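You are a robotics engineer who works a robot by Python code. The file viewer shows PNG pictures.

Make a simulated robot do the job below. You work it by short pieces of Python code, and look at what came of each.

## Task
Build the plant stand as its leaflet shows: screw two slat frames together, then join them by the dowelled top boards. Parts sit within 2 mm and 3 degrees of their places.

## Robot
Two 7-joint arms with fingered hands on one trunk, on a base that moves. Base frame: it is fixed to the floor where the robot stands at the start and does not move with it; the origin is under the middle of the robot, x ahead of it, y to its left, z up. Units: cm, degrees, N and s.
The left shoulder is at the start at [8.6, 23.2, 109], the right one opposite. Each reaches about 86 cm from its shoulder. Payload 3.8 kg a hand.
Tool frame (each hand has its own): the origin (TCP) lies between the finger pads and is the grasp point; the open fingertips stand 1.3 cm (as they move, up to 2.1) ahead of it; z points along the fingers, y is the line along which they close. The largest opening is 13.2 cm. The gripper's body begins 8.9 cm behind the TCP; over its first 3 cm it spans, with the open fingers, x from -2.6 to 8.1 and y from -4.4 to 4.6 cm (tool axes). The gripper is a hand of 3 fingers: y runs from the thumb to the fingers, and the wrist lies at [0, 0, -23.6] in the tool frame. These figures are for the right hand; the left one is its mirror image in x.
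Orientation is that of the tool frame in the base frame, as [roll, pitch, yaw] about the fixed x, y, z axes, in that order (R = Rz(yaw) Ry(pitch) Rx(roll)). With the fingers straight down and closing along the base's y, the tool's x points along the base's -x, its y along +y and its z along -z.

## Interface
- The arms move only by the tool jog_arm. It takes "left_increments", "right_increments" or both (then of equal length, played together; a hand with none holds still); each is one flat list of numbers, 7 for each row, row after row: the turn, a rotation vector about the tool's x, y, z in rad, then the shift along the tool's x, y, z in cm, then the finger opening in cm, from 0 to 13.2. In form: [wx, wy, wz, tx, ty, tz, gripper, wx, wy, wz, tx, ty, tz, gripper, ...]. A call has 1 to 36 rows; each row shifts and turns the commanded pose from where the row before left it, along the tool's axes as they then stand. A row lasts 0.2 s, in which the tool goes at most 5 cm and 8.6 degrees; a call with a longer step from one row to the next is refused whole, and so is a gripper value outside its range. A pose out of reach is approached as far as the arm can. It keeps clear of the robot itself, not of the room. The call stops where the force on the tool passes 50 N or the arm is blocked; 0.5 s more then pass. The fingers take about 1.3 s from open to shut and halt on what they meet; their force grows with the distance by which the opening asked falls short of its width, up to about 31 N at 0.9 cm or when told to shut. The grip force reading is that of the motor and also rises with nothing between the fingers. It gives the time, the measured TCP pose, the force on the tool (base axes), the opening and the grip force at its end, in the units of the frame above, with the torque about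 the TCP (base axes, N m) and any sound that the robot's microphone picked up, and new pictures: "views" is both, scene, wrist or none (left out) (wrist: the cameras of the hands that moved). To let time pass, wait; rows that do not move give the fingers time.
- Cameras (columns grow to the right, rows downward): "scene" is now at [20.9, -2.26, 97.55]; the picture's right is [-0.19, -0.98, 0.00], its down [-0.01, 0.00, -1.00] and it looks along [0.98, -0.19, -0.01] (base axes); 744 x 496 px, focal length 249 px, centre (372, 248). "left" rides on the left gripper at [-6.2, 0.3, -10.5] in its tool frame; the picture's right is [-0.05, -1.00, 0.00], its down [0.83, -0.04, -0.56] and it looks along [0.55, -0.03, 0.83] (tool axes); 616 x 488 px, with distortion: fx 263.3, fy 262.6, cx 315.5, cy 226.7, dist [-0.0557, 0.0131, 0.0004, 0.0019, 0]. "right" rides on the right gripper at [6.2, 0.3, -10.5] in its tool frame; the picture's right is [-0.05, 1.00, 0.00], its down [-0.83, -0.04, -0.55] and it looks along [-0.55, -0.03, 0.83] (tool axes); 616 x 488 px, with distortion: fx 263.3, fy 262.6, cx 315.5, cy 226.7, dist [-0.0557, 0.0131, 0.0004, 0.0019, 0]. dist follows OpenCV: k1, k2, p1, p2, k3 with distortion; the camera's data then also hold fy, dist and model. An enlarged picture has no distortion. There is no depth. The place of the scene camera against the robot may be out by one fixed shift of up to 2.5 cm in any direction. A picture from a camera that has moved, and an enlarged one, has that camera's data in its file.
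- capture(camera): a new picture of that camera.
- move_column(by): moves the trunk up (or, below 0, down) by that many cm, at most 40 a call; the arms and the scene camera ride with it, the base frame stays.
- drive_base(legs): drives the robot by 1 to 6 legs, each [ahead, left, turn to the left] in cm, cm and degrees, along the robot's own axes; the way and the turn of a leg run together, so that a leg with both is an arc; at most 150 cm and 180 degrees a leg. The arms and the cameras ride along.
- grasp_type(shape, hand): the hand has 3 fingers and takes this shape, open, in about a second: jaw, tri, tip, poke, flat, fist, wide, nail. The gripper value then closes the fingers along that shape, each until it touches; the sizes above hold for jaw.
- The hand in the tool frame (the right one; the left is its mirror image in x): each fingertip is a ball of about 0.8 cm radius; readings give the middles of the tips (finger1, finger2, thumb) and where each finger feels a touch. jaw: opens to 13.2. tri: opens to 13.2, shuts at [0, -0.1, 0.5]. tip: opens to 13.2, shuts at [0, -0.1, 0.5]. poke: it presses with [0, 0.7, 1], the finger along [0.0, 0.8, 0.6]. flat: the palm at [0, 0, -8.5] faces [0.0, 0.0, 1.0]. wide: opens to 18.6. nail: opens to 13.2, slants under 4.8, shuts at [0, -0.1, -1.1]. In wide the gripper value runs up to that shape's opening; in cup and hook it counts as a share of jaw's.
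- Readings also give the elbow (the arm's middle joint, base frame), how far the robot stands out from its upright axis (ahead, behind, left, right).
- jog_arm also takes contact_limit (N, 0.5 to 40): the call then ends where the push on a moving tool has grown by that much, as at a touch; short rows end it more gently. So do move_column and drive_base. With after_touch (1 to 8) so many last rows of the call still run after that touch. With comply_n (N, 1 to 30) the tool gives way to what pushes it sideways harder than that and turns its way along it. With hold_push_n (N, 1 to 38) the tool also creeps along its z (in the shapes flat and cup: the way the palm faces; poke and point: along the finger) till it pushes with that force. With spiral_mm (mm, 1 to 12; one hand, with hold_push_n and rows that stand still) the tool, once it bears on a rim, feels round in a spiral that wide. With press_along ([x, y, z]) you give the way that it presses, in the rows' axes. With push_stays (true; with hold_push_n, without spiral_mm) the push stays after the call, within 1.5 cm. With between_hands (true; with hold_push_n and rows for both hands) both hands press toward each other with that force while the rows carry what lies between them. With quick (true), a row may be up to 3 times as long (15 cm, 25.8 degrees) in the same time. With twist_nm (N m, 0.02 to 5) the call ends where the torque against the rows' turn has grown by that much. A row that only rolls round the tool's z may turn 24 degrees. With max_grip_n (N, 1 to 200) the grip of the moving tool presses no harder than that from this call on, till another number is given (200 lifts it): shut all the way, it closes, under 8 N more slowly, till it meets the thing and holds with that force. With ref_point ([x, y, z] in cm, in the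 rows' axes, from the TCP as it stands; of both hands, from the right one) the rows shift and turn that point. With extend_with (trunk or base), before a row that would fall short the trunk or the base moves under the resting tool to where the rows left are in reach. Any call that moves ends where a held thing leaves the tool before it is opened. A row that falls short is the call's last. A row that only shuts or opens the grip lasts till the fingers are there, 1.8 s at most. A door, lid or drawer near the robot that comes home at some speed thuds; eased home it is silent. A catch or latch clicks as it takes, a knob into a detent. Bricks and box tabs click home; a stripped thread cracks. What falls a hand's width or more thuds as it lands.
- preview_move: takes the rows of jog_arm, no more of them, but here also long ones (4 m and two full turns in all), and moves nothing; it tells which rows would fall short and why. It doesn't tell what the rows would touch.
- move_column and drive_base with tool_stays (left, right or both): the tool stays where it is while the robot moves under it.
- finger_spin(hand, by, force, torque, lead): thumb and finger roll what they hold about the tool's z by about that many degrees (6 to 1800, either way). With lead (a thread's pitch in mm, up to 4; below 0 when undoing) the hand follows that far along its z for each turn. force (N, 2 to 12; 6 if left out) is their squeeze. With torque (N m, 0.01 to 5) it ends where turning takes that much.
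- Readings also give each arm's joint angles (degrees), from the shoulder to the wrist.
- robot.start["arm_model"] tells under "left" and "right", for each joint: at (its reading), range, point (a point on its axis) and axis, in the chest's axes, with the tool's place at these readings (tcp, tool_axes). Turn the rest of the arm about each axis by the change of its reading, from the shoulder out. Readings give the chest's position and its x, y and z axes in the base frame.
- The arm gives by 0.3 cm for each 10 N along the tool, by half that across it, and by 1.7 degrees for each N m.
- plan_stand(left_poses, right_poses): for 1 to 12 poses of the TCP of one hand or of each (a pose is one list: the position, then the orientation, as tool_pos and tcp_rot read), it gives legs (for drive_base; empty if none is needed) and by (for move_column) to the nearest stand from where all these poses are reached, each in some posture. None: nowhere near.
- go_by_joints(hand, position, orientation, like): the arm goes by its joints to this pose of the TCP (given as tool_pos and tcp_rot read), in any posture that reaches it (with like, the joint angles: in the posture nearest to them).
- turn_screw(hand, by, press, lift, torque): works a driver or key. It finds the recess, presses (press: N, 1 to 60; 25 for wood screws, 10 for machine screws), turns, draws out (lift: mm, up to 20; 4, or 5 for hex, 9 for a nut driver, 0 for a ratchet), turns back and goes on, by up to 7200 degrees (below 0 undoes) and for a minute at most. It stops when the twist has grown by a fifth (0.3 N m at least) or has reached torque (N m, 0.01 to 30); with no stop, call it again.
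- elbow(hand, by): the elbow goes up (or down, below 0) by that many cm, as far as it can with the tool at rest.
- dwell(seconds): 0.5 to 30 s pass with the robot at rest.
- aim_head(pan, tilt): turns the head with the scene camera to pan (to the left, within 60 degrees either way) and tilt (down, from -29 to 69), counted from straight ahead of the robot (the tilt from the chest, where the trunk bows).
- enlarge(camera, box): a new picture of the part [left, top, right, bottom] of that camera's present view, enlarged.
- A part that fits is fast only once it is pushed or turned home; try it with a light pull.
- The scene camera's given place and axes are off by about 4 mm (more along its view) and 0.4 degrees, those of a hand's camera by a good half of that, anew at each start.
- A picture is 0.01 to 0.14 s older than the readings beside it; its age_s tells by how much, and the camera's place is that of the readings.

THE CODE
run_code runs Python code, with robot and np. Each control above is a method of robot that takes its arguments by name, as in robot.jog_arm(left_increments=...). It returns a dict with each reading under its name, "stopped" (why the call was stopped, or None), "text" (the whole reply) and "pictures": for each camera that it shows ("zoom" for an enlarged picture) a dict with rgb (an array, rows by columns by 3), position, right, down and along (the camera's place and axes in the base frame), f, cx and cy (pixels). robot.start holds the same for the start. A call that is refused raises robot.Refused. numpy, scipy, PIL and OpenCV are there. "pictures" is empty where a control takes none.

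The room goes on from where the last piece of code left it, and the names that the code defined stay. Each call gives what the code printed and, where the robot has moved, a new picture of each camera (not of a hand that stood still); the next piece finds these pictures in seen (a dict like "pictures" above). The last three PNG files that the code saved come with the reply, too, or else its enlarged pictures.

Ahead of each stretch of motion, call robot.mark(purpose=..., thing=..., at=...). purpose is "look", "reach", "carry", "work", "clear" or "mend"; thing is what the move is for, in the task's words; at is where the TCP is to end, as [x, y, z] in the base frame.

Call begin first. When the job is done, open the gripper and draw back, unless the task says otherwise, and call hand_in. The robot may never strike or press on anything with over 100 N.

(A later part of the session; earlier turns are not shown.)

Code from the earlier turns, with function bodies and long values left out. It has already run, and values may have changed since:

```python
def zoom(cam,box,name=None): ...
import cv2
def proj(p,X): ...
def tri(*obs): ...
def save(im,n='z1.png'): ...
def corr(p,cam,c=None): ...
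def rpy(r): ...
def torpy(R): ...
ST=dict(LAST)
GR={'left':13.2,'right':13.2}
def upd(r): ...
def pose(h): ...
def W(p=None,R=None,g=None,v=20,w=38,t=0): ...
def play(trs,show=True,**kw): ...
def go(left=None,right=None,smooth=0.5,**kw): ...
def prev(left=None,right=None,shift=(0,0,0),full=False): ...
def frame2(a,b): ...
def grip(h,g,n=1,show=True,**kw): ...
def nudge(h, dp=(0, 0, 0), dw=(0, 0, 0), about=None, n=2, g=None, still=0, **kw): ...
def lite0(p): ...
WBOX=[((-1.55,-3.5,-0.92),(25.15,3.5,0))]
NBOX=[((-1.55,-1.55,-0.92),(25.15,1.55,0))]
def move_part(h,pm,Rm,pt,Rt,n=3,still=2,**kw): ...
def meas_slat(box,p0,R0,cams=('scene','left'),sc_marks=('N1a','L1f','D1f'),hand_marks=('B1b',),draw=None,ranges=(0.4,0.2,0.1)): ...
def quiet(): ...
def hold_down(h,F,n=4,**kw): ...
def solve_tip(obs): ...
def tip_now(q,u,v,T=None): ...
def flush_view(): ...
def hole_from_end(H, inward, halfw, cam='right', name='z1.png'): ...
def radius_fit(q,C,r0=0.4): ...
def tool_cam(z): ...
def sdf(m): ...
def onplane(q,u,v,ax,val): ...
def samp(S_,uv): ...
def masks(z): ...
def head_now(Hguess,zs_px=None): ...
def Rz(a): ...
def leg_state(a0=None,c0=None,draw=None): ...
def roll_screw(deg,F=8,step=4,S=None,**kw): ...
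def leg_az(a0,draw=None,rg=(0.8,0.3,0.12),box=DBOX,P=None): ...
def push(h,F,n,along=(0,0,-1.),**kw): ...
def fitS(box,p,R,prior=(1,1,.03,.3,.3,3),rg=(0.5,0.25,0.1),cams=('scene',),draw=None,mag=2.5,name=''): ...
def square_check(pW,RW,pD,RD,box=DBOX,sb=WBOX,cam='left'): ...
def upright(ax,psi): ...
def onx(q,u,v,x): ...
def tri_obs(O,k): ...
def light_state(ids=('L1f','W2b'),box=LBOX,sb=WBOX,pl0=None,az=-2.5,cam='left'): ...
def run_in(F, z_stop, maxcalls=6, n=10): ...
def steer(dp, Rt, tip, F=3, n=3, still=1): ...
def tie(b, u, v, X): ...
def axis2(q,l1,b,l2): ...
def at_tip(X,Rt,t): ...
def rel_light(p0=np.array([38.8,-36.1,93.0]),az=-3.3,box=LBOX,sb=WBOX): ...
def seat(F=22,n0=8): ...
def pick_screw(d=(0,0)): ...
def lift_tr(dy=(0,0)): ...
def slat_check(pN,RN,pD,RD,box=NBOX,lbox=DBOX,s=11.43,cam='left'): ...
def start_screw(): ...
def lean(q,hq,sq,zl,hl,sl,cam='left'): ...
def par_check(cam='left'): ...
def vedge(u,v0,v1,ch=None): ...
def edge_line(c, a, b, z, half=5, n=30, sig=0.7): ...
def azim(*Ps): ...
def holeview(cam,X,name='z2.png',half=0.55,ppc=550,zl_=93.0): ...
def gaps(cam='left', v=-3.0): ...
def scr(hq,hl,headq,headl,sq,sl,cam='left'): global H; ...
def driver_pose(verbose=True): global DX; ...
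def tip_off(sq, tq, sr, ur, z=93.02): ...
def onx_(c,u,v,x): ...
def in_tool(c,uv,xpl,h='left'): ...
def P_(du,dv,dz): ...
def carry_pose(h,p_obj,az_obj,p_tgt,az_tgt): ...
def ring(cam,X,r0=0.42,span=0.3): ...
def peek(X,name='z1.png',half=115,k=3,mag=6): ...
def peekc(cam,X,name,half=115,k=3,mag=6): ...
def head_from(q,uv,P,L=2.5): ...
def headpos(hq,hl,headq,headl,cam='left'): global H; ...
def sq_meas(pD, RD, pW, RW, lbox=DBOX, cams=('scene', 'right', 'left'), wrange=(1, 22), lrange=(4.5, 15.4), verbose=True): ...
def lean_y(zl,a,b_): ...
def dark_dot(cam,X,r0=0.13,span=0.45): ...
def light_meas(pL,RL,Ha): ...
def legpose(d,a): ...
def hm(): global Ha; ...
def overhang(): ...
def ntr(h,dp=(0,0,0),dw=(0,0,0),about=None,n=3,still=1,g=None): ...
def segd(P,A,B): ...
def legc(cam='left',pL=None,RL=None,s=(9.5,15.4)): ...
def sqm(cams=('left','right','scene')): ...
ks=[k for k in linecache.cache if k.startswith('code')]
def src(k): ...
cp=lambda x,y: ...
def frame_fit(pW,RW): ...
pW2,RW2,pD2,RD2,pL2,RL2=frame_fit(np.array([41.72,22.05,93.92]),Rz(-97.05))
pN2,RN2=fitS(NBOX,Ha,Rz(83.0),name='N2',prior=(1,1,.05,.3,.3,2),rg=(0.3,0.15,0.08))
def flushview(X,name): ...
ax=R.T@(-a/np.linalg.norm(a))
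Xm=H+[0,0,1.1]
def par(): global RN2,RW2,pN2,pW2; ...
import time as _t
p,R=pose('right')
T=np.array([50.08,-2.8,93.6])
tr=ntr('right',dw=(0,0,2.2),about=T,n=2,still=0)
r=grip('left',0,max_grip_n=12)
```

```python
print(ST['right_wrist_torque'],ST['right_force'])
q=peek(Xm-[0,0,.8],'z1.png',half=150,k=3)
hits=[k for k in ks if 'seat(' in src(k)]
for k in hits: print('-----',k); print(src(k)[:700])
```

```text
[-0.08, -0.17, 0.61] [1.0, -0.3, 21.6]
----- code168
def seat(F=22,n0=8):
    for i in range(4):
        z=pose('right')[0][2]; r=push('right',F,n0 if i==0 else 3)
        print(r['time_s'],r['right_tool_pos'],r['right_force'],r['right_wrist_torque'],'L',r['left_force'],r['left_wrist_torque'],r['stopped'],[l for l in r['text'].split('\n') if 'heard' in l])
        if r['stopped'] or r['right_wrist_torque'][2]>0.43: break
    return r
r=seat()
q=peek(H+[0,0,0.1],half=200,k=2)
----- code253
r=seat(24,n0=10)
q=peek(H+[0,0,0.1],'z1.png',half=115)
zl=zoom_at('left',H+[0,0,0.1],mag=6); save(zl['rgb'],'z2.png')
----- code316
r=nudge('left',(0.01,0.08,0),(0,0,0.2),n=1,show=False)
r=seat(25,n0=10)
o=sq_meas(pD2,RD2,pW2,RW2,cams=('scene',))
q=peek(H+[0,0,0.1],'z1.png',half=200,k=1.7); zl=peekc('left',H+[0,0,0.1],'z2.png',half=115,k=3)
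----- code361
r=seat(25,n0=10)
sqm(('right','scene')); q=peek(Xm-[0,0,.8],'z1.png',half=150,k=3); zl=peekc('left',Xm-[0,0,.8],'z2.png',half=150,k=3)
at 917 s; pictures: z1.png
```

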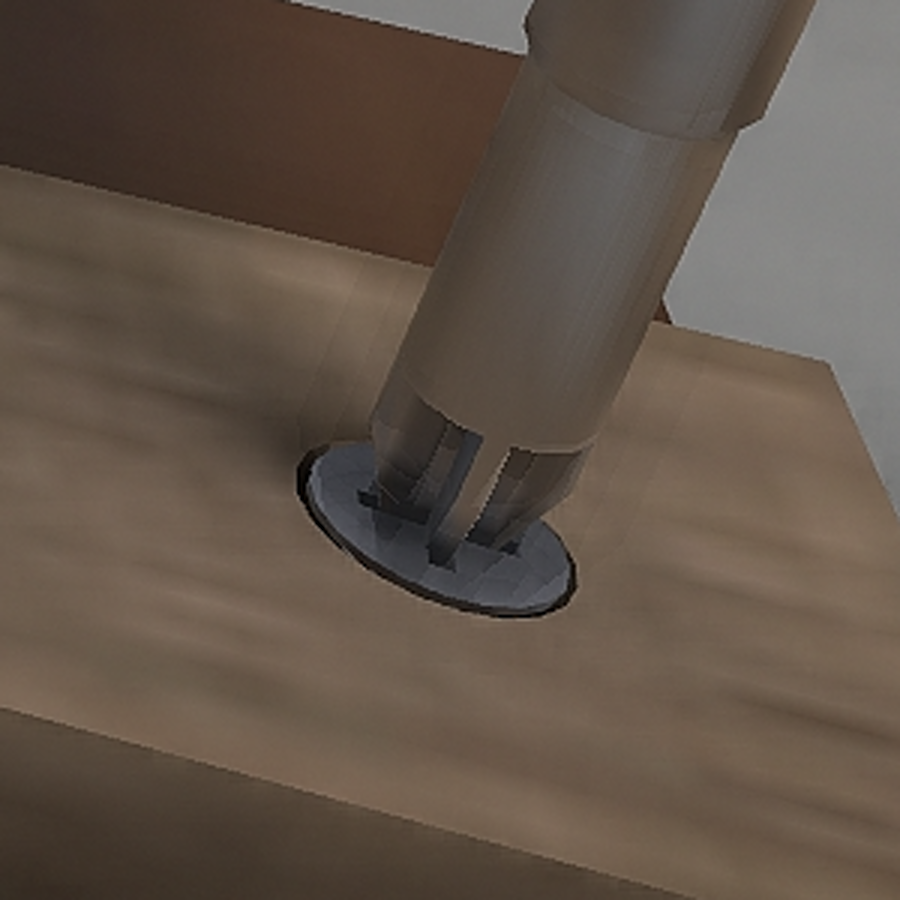

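```python
p,R=pose('right'); tip=R.T@(np.array([50.2,-2.78,93.59])-p); print(tip); tip=np.array([-0.68,0.2,13.03])
pl,Rl=pose('left'); Ru=upright(ax,270)
robot.mark(purpose='clear',thing='narrow slat of frame 2',at=[51,9.5,97.5])
r=go(right=[W(p+[0,0,1.9],R,v=6),W(p+[0,-0.5,4.6],Ru,v=12)],left=[W(pl,Rl,4.6,t=0.7),W(pl+[-0.3,0.3,4.8],Rl,6,v=10)],smooth=0.3,max_grip_n=200)
r=upd(robot.grasp_type(shape='jaw',hand='left')); GR['left']=13.2
par()
RPRESS=rpy([-177.8,-30,-96.5]); pp=np.array([40.6,20.6,95.75])
u=Rz(-7.1)@[1,0,0]; v=Rz(-7.1)@[0,1,0]
Hb=pN2+RN2@[23.58,0,0]; Bp=Hb-2.35*u+1.0*v; Bp[2]=93.3
wl=[W(pp+[4,-3,5],RPRESS,3,v=14,w=30),W(pp+[0,0,2.5],RPRESS,0,v=10),W(pp+[0,0,0.8],RPRESS,0,v=6)]
pr,Rr=pose('right')
wr=[W(pr,Rr,t=0.9),W(at_tip(Bp+[0.5,-3,3.2],Ru,tip),Ru,v=16),W(at_tip(Bp+[0,0,1.2],Ru,tip),Ru,v=10)]
prev(left=wl,right=wr)
```

```text
[-0.346  0.115 12.862]
t=919.8 stopped=None
 left pos [51.25, 9.23, 97.58] rot [178.3, 0.1, -97.4] F [0.4, 0.7, -0.7] T [0.01, 0.02, -0.05] w 5.98 gf 0.0 q [84.2, 43.0, -64.0, 106.0, -90.2, 96.6, 72.0] elb [43.75, 37.61, 118.01]
 right pos [50.14, -3.09, 109.93] rot [179.2, -3.4, -91.0] F [0.2, -0.5, -2.4] T [0.0, 0.0, 0.02] w 3.73 gf 30.8 q [107.5, 45.3, -71.3, 101.7, -71.2, 97.6, 81.9] elb [42.92, -30.66, 130.69]
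  left joints allow a turn about the tool's z of: [240.0, -100.0]
  right joints allow a turn about the tool's z of: [130.0, -150.0]
  right_touch: [[1.16, 2.07, 0.52], [-1.25, 2.21, 0.65], [0.08, -2.19, 0.33]]
  left err [0.13 0.11 0.05] 0.22 deg
  right err [ 0.16 -0.17 -1.12] 1.55 deg
fit n [102] mad [0.005] sd [0.02  0.033 0.009 0.049 0.049 0.055] view corr [[-0.0, 0.0, 0.0, -0.0, -0.0, -0.0]]
wide [41.773 22.117 93.929] [  0.046  -0.034 -97.504]
fit n [124] mad [0.007] sd [0.029 0.028 0.017 0.069 0.093 0.096] view corr [[-0.0, 0.0, 0.0, 0.0, 0.0, -0.0]]
narrow [50.026 -2.9   93.904] [ 0.093 -0.076 82.867]
dark side: along 11.450 across -0.145; light side: along 11.297 across -0.146
every row is in reach
left fingertips at the last pose, as now bent (base frame): [[33.3, 22.0, 95.4], [33.1, 19.9, 96.5], [47.7, 19.6, 96.3]]
right fingertips at the last pose, as now bent (base frame): [[48.4, 20.6, 107.1], [48.2, 23.0, 106.9], [53.6, 21.8, 107.3]]
at 921 s; pictures: scene, right, left, 4134_zoom.png, 4136_zoom.png, 4137_zoom.png
```

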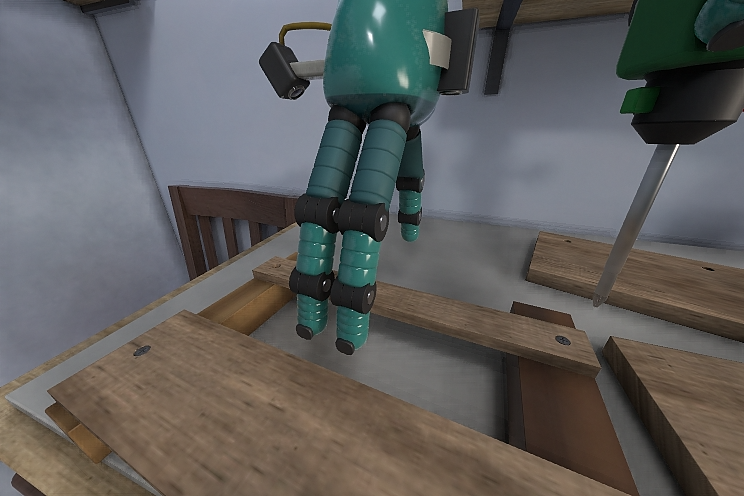

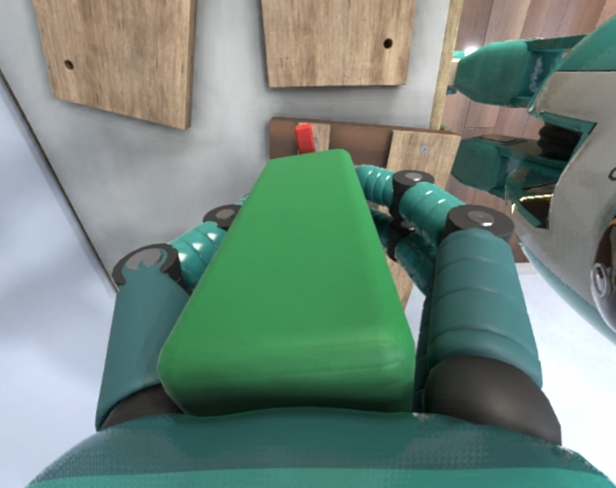

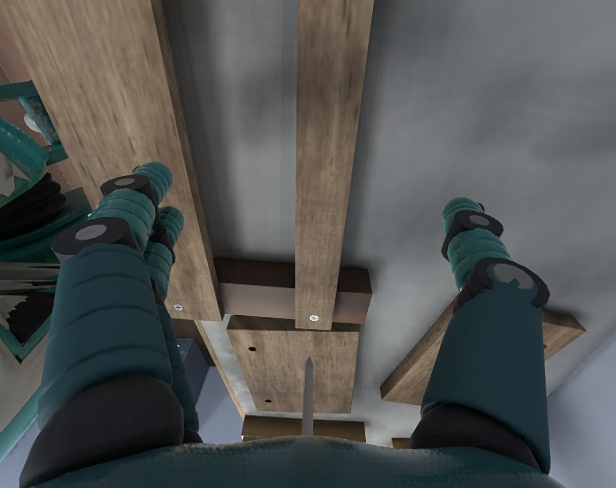

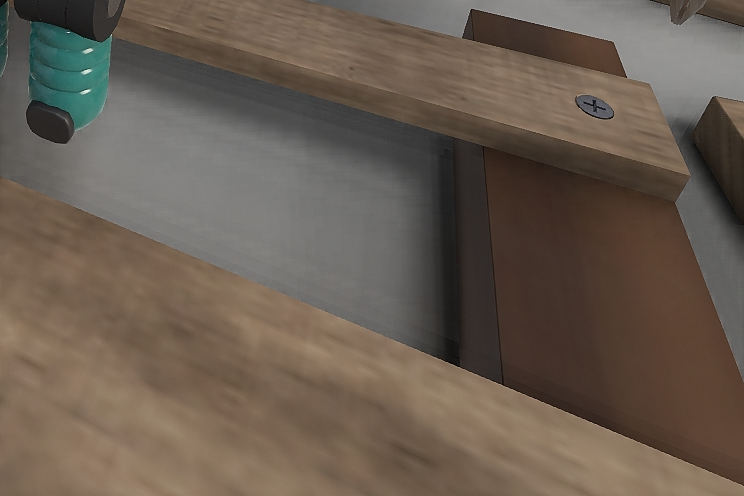

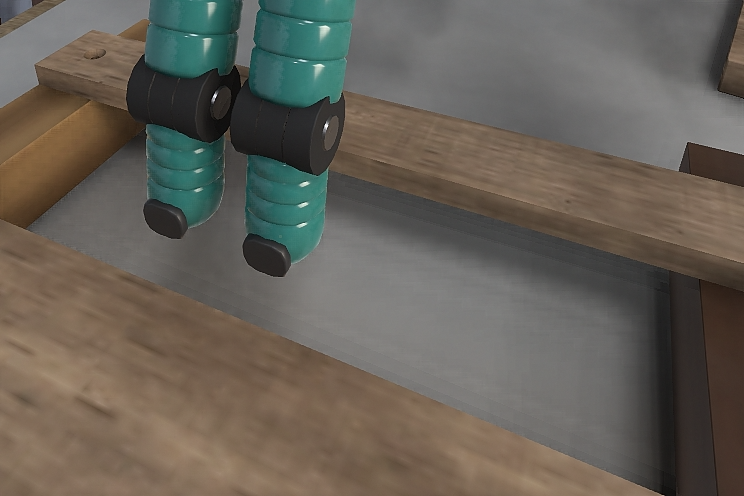

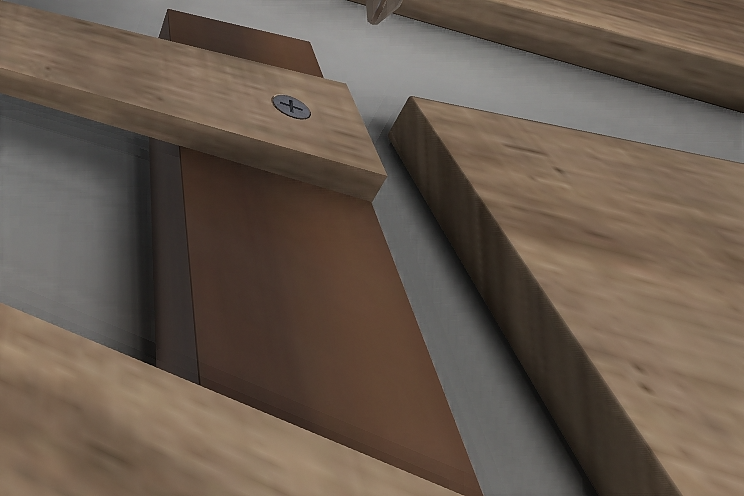

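```python
p,R=pose('right'); T=p+R@tip
q=peek(T+[0,0,1.0],'z1.png',half=240,k=2,mag=4); zl=peekc('left',T+[0,0,1.2],'z2.png',half=240,k=2,mag=5)
print(proj(q,T),proj(corr(zl,'left'),T))
Xs,c,_=ring('scene',pN2,span=0.2); Xl,c,_=ring('left',pN2,span=0.4); print(Xs,Xl)
```

```text
[[426.84  593.649]] [[489.898 321.535]]
[50.014 -2.906 93.904] [49.956 -2.924 93.904]
at 921 s; pictures: z1.png, z2.png
```

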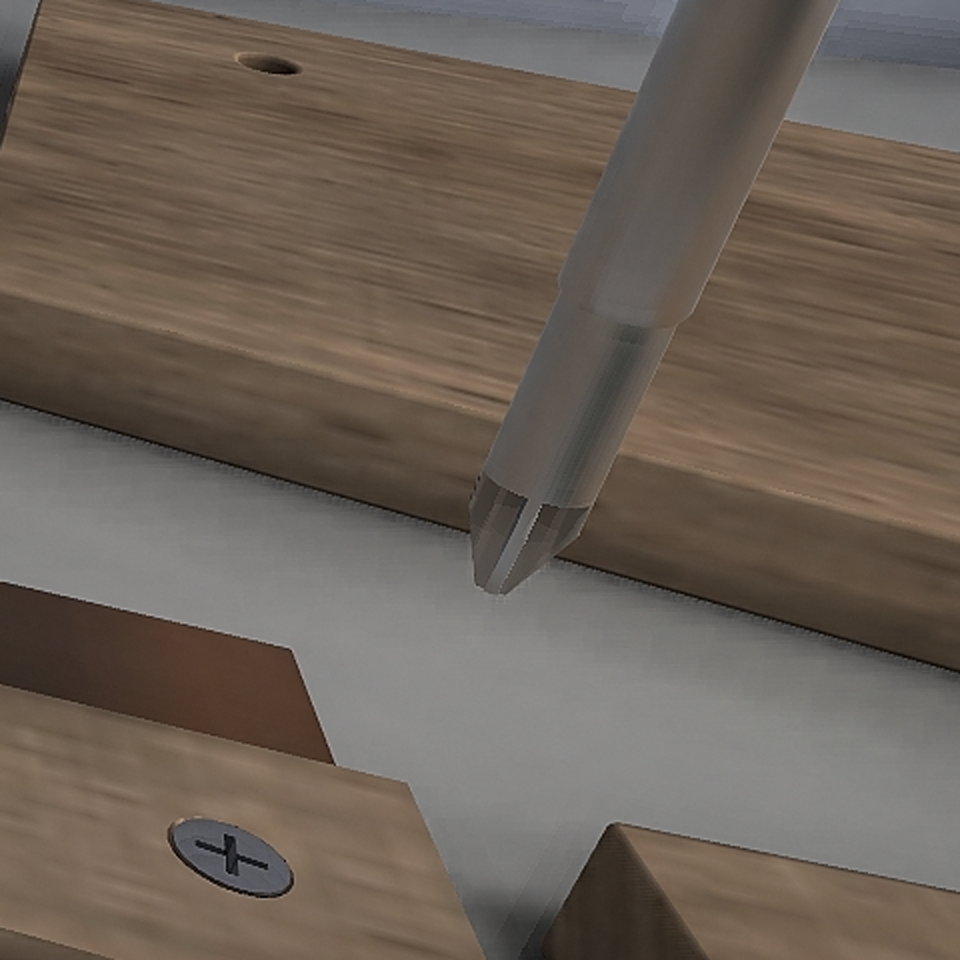

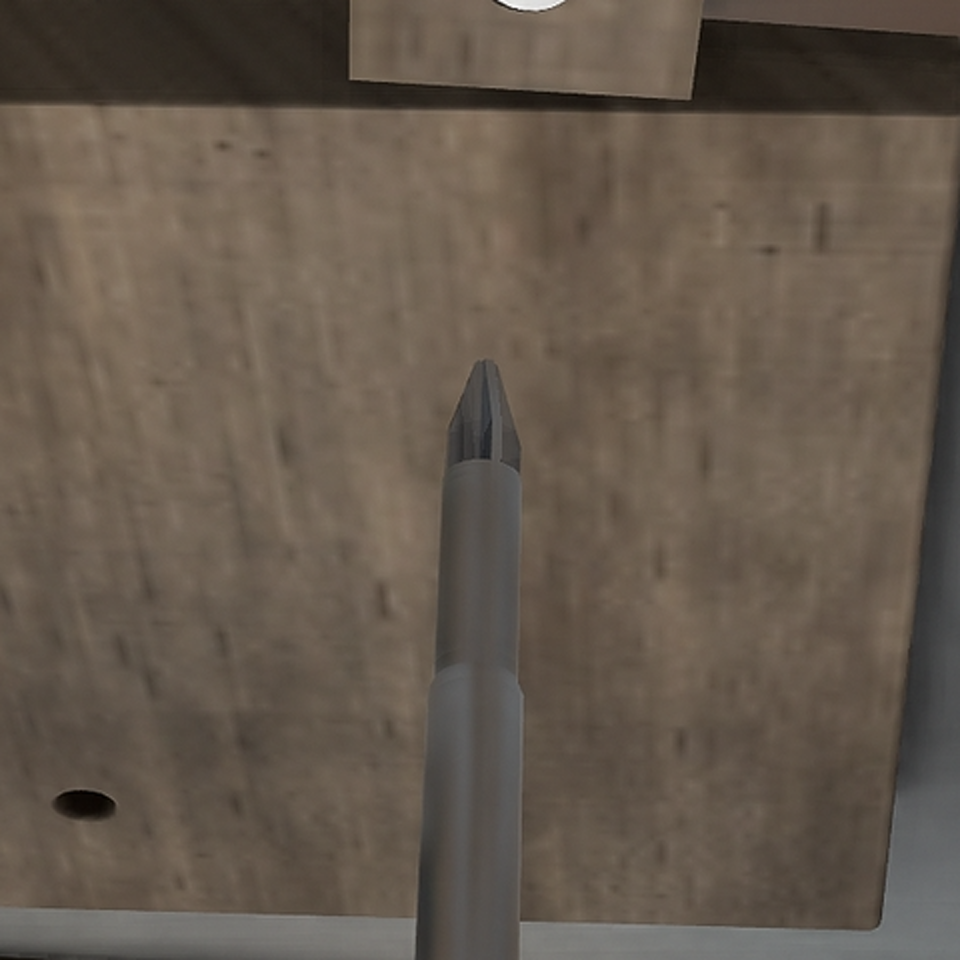

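```python
b=corr(zl,'left'); b['position']=b['position']+(Xs-Xl)
T,e=tri((q,495,590),(b,485,360)); a=axis2(q,((760,0),(495,590)),b,((467,959),(485,360))); print(T,e,a)
tip=R.T@(T-p); ax=R.T@(-a/np.linalg.norm(a)); print(tip,np.degrees(ax[:2]))
Ru=upright(ax,270)
wr=[W(pr,Rr,t=0.9),W(at_tip(Bp+[0.5,-3,3.2],Ru,tip),Ru,v=16),W(at_tip(Bp+[0,0,1.2],Ru,tip),Ru,v=10)]
robot.mark(purpose='mend',thing='narrow slat of frame 2',at=list(map(float,wr[-1]['p'])))
r=go(left=wl,right=wr)
r=hold_down('left',14,n=5)
Hr=holeview('right',Hb)
p,R=pose('right'); q=peek(p+R@tip,'z1.png',half=200,k=2)
```

```text
[49.751 -3.563 96.943] [0.017, 0.017] [0.024 0.016 1.   ]
[-0.308  0.2   12.945] [-2.46   0.551]
t=925.0 stopped=None
 left pos [40.59, 20.49, 96.63] rot [-177.9, -30.0, -96.4] F [-0.1, 0.5, -0.1] T [0.03, -0.03, 0.02] w 0.00 gf 30.9 q [45.0, 86.0, -39.9, 135.5, -75.0, 62.4, 49.7] elb [23.61, 56.64, 118.51]
 right pos [50.86, 22.12, 107.36] rot [-178.9, -2.5, -90.2] F [0.7, -0.4, -2.9] T [0.04, 0.01, 0.01] w 3.73 gf 30.8 q [118.6, -0.2, -74.7, 50.5, -75.3, 95.3, 75.8] elb [40.14, -5.1, 128.27]
  left joints allow a turn about the tool's z of: [220.0, -120.0]
  right joints allow a turn about the tool's z of: [100.0, -240.0]
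  right_touch: [[1.07, 1.94, 0.5], [-1.19, 2.23, 0.53], [0.14, -2.11, 0.19]]
  left err [-0.01 -0.11  0.08] 0.10 deg
  right err [ 0.038  0.092 -0.088] 0.57 deg
t=926.3 stopped=None
 left pos [40.41, 20.4, 95.43] rot [-177.7, -30.0, -96.5] F [-5.8, 0.8, 15.1] T [0.1, -0.03, 0.07] w 0.00 gf 31.2 q [43.8, 85.2, -40.9, 135.6, -77.2, 61.4, 49.6] elb [23.88, 56.49, 117.96]
  left joints allow a turn about the tool's z of: [220.0, -120.0]
  left_still pressing with: 14
  left_touch: [[-1.14, -0.4, 0.48], -, -]
  right_touch: [[1.05, 1.97, 0.51], [-1.16, 2.21, 0.58], [0.16, -2.13, 0.41]]
hole [53.292 20.543 93.936] (picture: right = -y, up = +x, dots 1 mm)
at 926 s; pictures: scene, right, left, z2.png, z1.png
```

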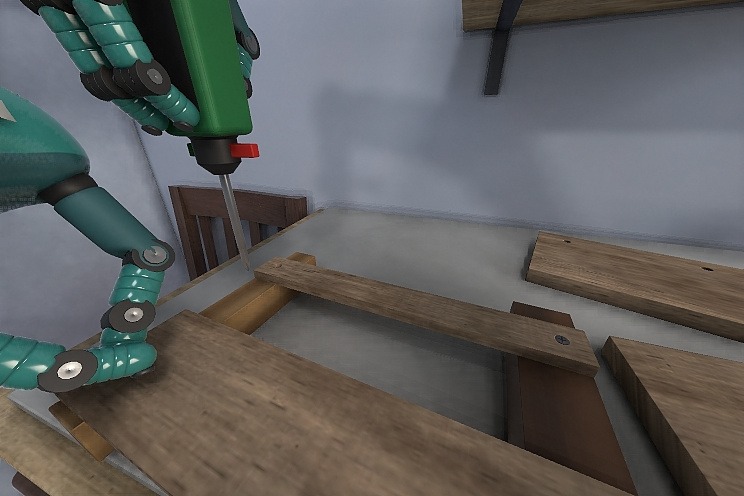

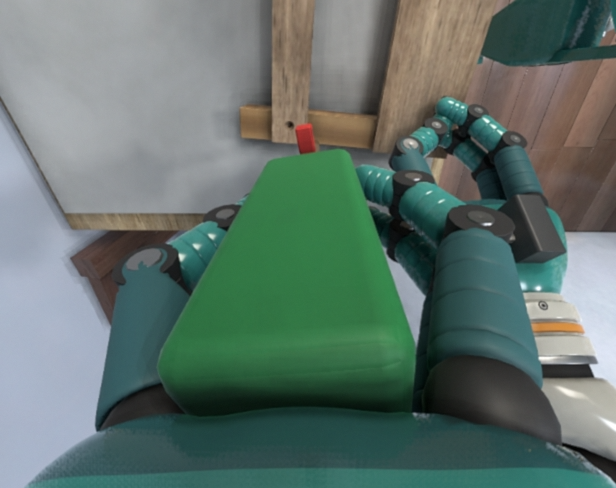

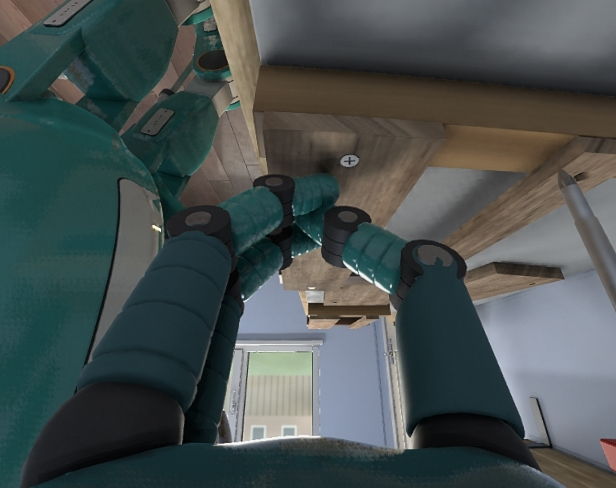

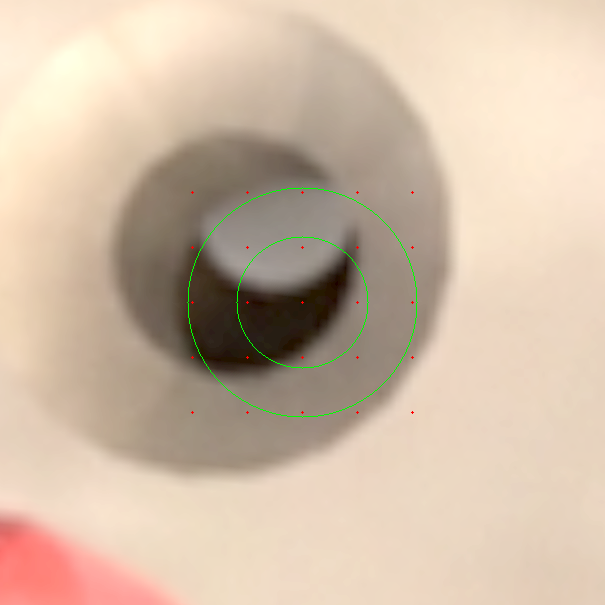

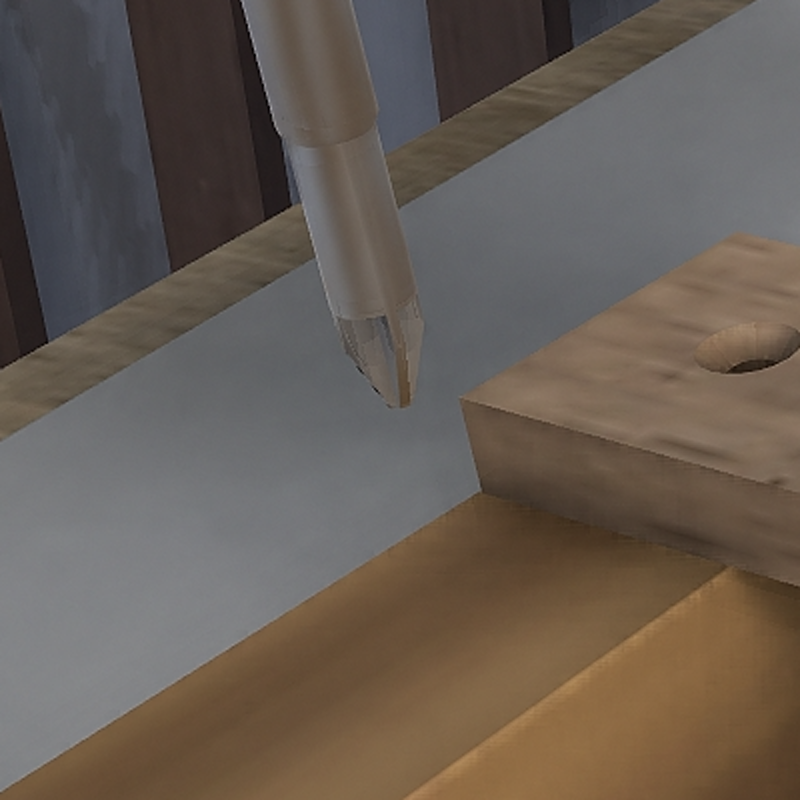

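```python
pl,Rl=pose('left')
r=play({'left':ntr('left',(-0.22,0,0),n=2,still=0)},hold_push_n=15,press_along=list(map(float,Rl.T@[0,0,-1.])),push_stays=True)
p,R=pose('right')
r=play({'right':[(p,R,0),(p+[0.05,-0.05,-0.55],R,0),(p+[0.1,-0.12,-1.05],R,0),(p+[0.1,-0.12,-1.08]+0.3*u,R,0),(p+[0.1,-0.12,-1.08]+0.3*u,R,0)]}); print(r['left_force'])
Hr=holeview('right',Hr+[0.08,0,0])
p,R=pose('right'); q=peek(p+R@tip,'z1.png',half=200,k=2); zl=peekc('left',p+R@tip,'z3.png',half=150,k=3)
```

```text
t=927.1 stopped=None
 left pos [40.22, 20.32, 95.46] rot [-177.6, -29.9, -96.8] F [-3.4, -0.8, 12.6] T [0.09, -0.06, 0.05] w 0.00 gf 31.2 q [43.5, 85.5, -40.8, 136.0, -77.4, 61.1, 49.7] elb [23.6, 56.69, 117.77]
  left joints allow a turn about the tool's z of: [220.0, -120.0]
  left_still pressing with: 15
  left_touch: [[-1.09, -0.45, 0.44], -, -]
  right_touch: [[1.02, 1.98, 0.48], [-1.18, 2.21, 0.5], [0.09, -2.13, 0.29]]
  left err [ 0.03 -0.08  0.03] 0.28 deg
t=928.8 stopped=None
 right pos [51.11, 21.88, 106.37] rot [-178.8, -2.6, -90.1] F [-0.8, 0.1, -3.6] T [0.0, -0.02, 0.0] w 3.73 gf 30.8 q [117.5, -0.5, -75.4, 50.4, -75.8, 94.4, 75.4] elb [40.57, -5.02, 128.08]
  right joints allow a turn about the tool's z of: [100.0, -240.0]
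  left_still pressing with: 15
  left_touch: [[-1.15, -0.47, 0.41], -, -]
  right_touch: [[1.02, 2.01, 0.56], [-1.18, 2.17, 0.61], [0.16, -2.09, 0.21]]
  right err [ 0.062  0.027 -0.11 ] 0.00 deg
[-3.5, -0.8, 13.6]
hole [53.394 20.521 93.936] (picture: right = -y, up = +x, dots 1 mm)
at 929 s; pictures: scene, right, z2.png, z1.png, z3.png
```

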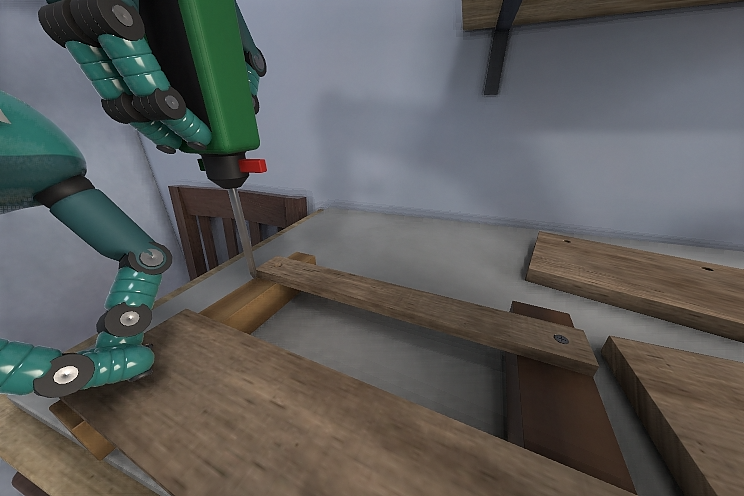

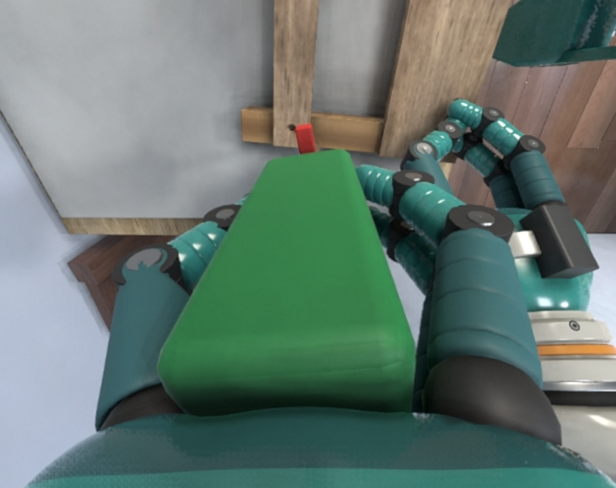

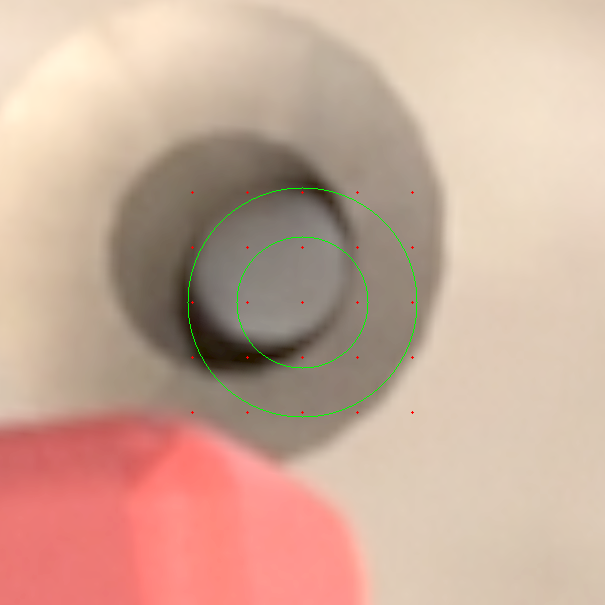

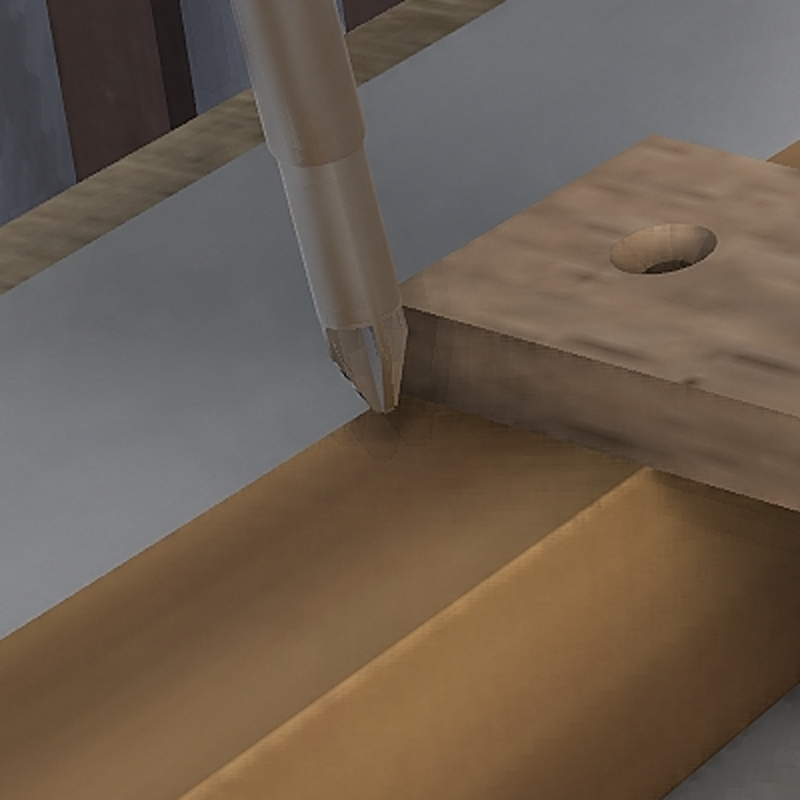

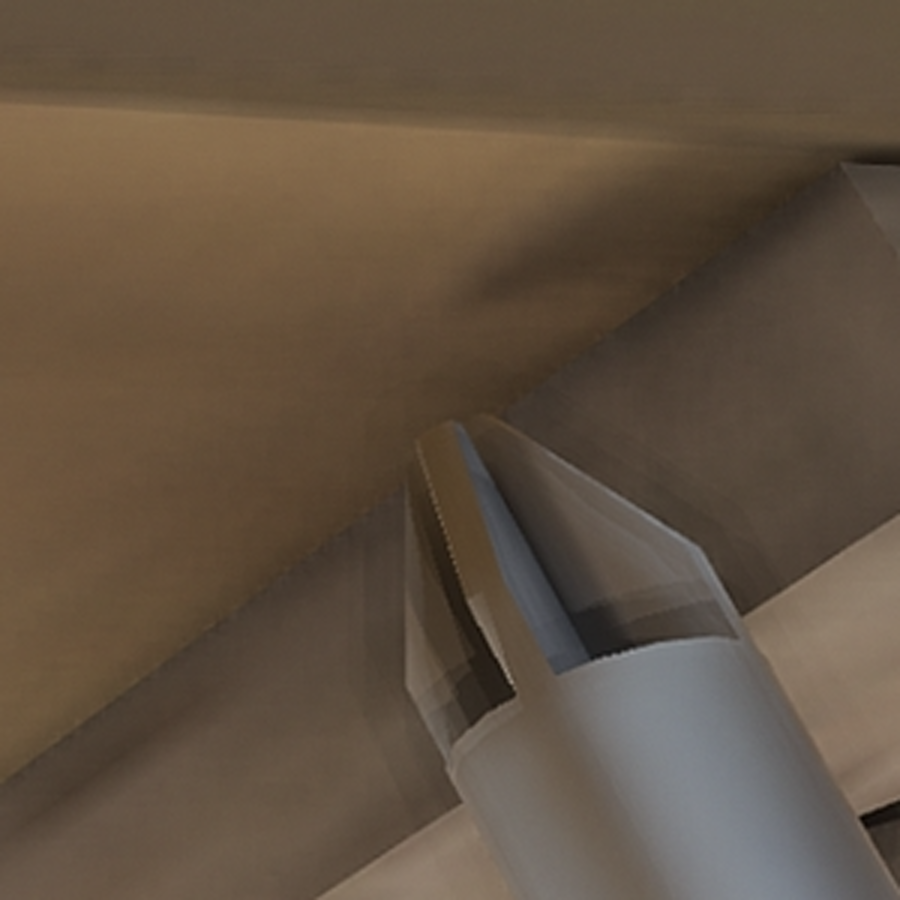

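```python
p,R=pose('right')
r=play({'right':[(p,R,0),(p+0.06*u,R,0),(p+0.06*u,R,0),(p-0.3*u+[0,0,0.3],R,0),(p-0.4*u+[0,0,1.2],R,0),(p-0.4*u+[0,0,1.5],R,0)]})
Hr=holeview('right',Hr+[0.1,0,0]); par()
```

```text
t=930.3 stopped=None
 right pos [50.67, 21.99, 107.86] rot [-178.8, -2.6, -90.1] F [-0.2, 0.2, -3.5] T [0.02, 0.01, -0.02] w 3.73 gf 30.5 q [119.0, -0.2, -74.5, 50.0, -75.0, 95.7, 75.5] elb [40.14, -4.96, 128.78]
  right joints allow a turn about the tool's z of: [100.0, -240.0]
  left_still pressing with: 15
  left_touch: [[-1.14, -0.51, 0.41], -, -]
  right_touch: [[0.98, 2.0, 0.52], [-1.25, 2.23, 0.56], [0.16, -2.08, 0.24]]
  right err [-0.043  0.061 -0.01 ] 0.00 deg
hole [53.094 20.491 93.936] (picture: right = -y, up = +x, dots 1 mm)
fit n [94] mad [0.006] sd [0.02  0.041 0.009 0.049 0.05  0.056] view corr [[-0.0, 0.0, 0.0, -0.0, -0.0, 0.0]]
wide [41.87  22.109 93.929] [  0.058  -0.038 -97.574]
fit n [173] mad [0.007] sd [0.029 0.028 0.017 0.069 0.09  0.094] view corr [[-0.0, -0.0, -0.0, 0.0, 0.0, -0.0]]
narrow [50.106 -2.899 93.901] [ 0.124 -0.08  82.72 ]
dark side: along 11.460 across -0.124; light side: along 11.339 across -0.124
at 930 s; pictures: scene, right, z2.png
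```

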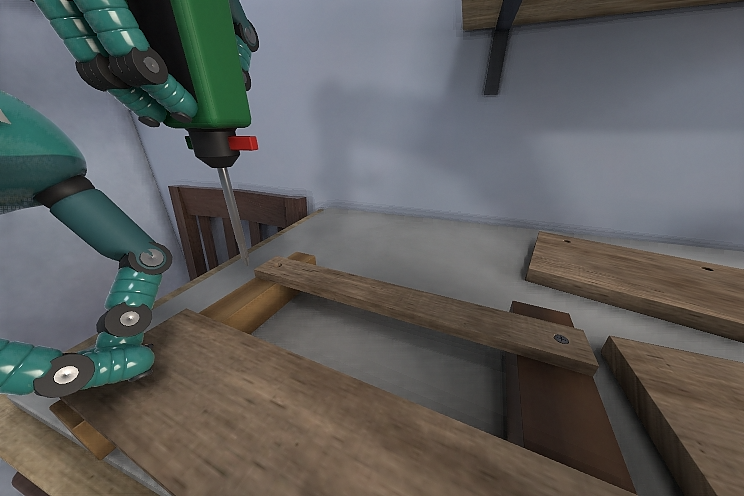

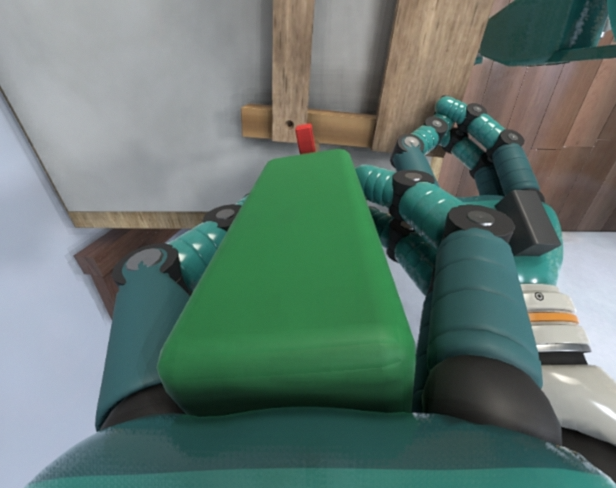

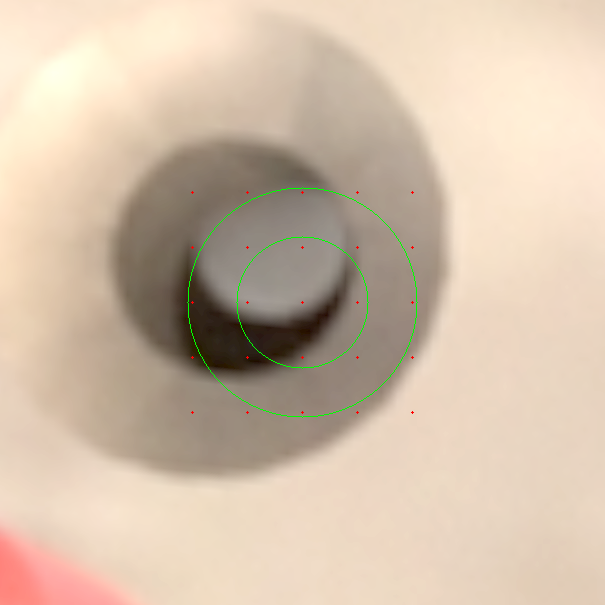

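```python
p,R=pose('right'); p0=p+0.4*u-[0,0,1.5]
r=play({'right':[(p,R,0),(p0-0.35*u+[0,0,0.6],R,0),(p0-0.2*u,R,0),(p0+0.17*u,R,0),(p0+0.17*u,R,0),(p0+0.17*u,R,0),(p0-0.2*u+[0,0,0.3],R,0),(p0-0.4*u+[0,0,1.2],R,0),(p0-0.4*u+[0,0,1.5],R,0)]})
Hr=holeview('right',Hr+[0.1,0,0]); par()
```

```text
t=932.4 stopped=None
 right pos [50.65, 21.98, 107.84] rot [-178.8, -2.6, -90.1] F [-1.2, -0.4, -2.8] T [-0.01, 0.0, -0.03] w 3.73 gf 31.4 q [119.0, -0.1, -74.6, 50.2, -74.9, 95.6, 75.6] elb [40.15, -4.96, 128.9]
  right joints allow a turn about the tool's z of: [100.0, -240.0]
  left_still pressing with: 15
  left_touch: [[-1.19, -0.5, 0.38], -, -]
  right_touch: [[1.11, 1.94, 0.47], [-1.16, 2.2, 0.62], [0.06, -2.16, 0.34]]
  right err [-0.02 -0.01 -0.02] 0.00 deg
hole [53.156 20.483 93.936] (picture: right = -y, up = +x, dots 1 mm)
fit n [93] mad [0.005] sd [0.02  0.041 0.009 0.049 0.05  0.056] view corr [[0.0, 0.0, 0.0, -0.0, -0.0, 0.0]]
wide [41.891 22.118 93.93 ] [  0.068  -0.043 -97.608]
fit n [171] mad [0.006] sd [0.029 0.028 0.017 0.069 0.09  0.094] view corr [[-0.0, -0.0, -0.0, 0.0, 0.0, -0.0]]
narrow [50.113 -2.903 93.899] [ 0.147 -0.086 82.603]
dark side: along 11.462 across -0.133; light side: along 11.375 across -0.133
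at 932 s; pictures: scene, z2.png
```

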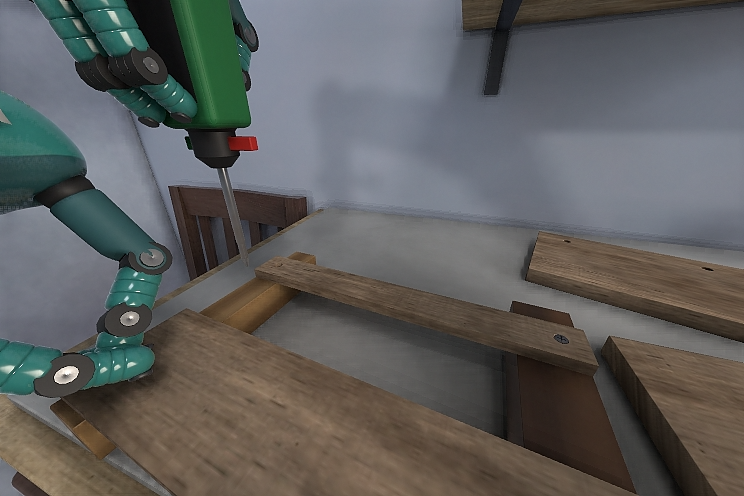

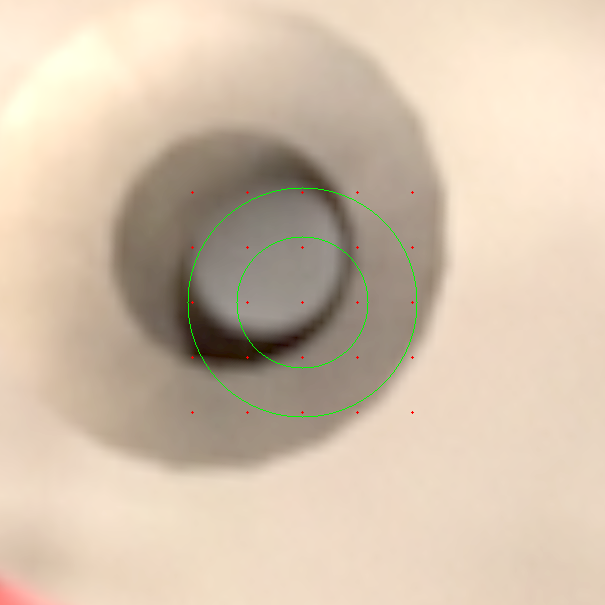

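```python
p,R=pose('right'); Ru=upright(ax,270); R3=upright(ax,303)
S=np.array([61.96,-45.25,93.0]); tgt=at_tip(S+[0,0,0.9],R3,tip); print(tgt,torpy(R3))
wr=[W(p+[0,-3,2.6],Ru,v=16),W([52,-25,110.3],upright(ax,285),v=23),W([54.5,-44,109],R3,v=22),W([58,-46.2,108],R3,v=14),W(tgt+[0,-0.3,0.8],R3,v=10),W(tgt,R3,v=5)]
prev(right=wr)
robot.mark(purpose='reach',thing='screw 4 of frame 2',at=list(map(float,tgt)))
r=go(right=wr,contact_limit=None) if False else go(right=wr)
r=upd(robot.aim_head(pan=-22,tilt=18))
p,R=pose('right'); T=p+R@tip; print('tip',T)
q=peek(T-[0,0,0.4],'z1.png',half=60,k=6)
zr=zoom('right',[262,85,365,166]); im=np.mean([zoom('right',[262,85,365,166])['rgb'].astype(np.float32) for i in range(3)],0)
save(cv2.resize(im[280:420,260:400].astype(np.uint8),None,fx=6,fy=6,interpolation=cv2.INTER_CUBIC),'z2.png')
```

```text
[ 61.889 -45.001 106.848] [-179.449   -2.461  -57.012]
every row is in reach
right fingertips at the last pose, as now bent (base frame): [[60.7, -47.4, 106.2], [59.2, -45.5, 106.0], [64.4, -43.6, 106.3]]
t=937.3 stopped=None
 right pos [62.04, -45.1, 106.73] rot [179.9, -2.0, -57.1] F [0.3, -0.3, -3.0] T [-0.01, -0.01, -0.02] w 3.64 gf 31.6 q [86.0, 78.6, -67.2, 69.9, -84.4, 97.6, -21.5] elb [32.26, -47.49, 125.67]
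  right joints allow a turn about the tool's z of: [190.0, -150.0]
  left_still pressing with: 15
  left_touch: [[-1.2, -0.63, 0.15], -, -]
  right_touch: [[1.11, 1.98, 0.48], [-1.25, 2.16, 0.59], [-0.03, -2.17, 0.29]]
  right err [ 0.151 -0.099 -0.118] 0.81 deg
tip [ 61.911 -45.352  93.802]
at 939 s; pictures: scene, right, z1.png, z2.png
```

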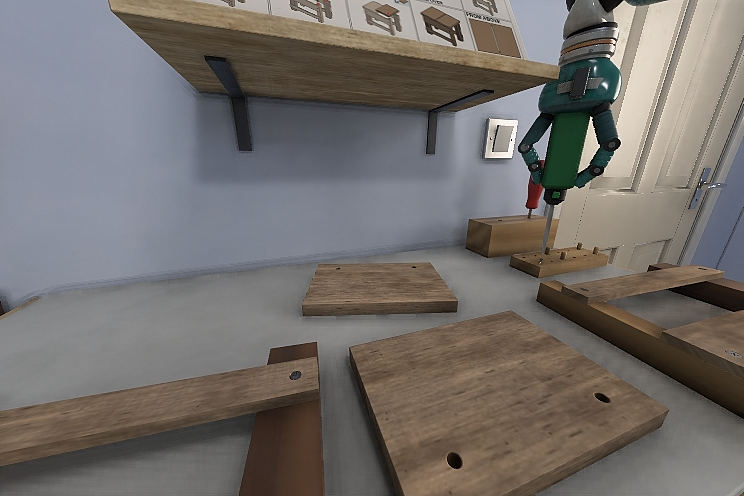

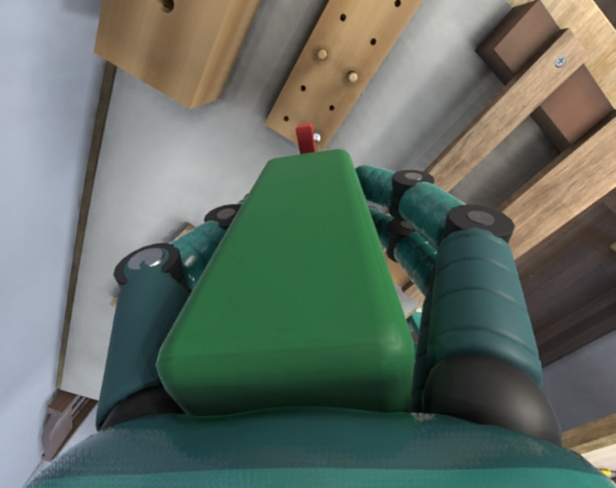

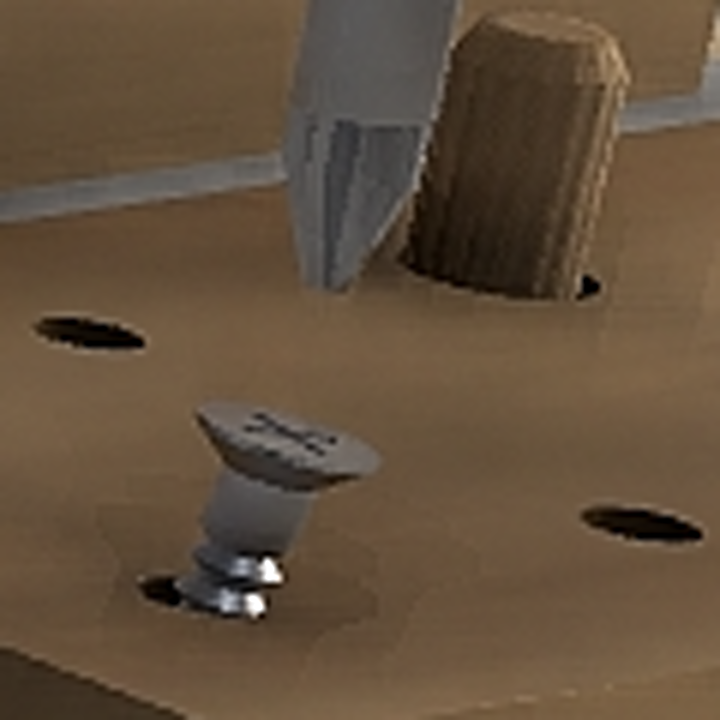

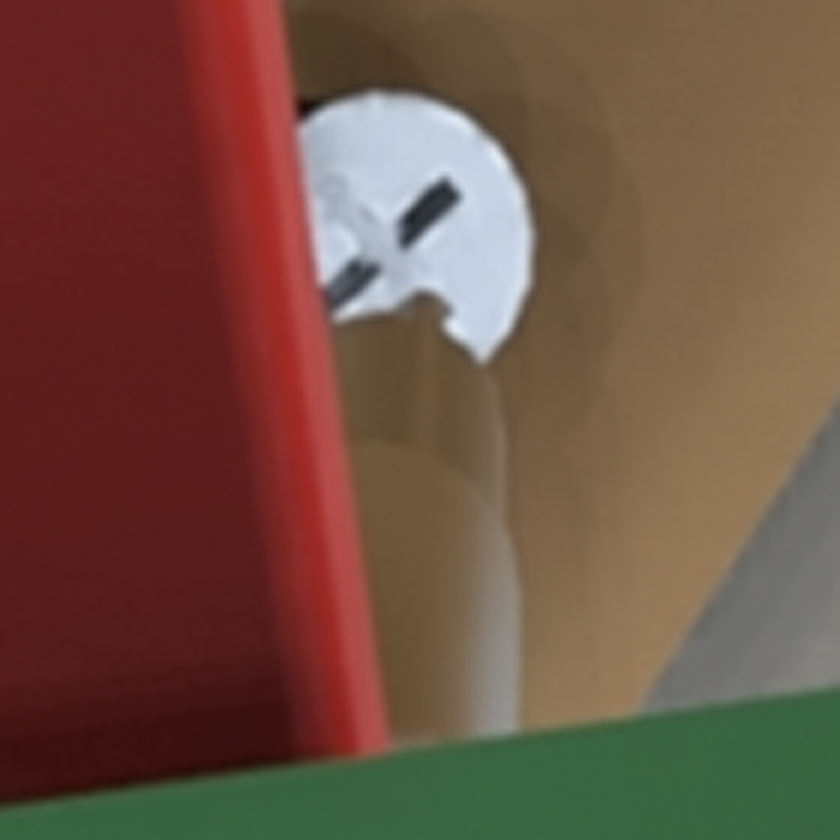

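```python
b=corr(zr,'right'); S,e=tri((q,288,438),(b,*cp(385,245))); b=tie(b,*cp(385,245),S); qq=tie(q,288,438,S); T,e=tri((qq,328,291),(b,*cp(386,334))); print(S,T-S,e)
d=(S-T); r=nudge('right',(d[0],d[1],d[2]+0.12),n=2,show=False)
r=push('right',7.5,4); p,R=pose('right'); print(p,p+R@tip-S,r['right_force'],r['right_wrist_torque'])
q=peek(S+[0,0,0.2],'z1.png',half=60,k=6)
```

```text
[ 62.143 -45.236  92.984] [-0.037  0.027  0.773] [0.012, 0.012]
[ 62.04 -45.09 105.63] [-0.193 -0.083 -0.302] [0.6, -1.1, 3.1] [-0.01, 0.01, 0.02]
at 941 s; pictures: scene, right, z1.png
```

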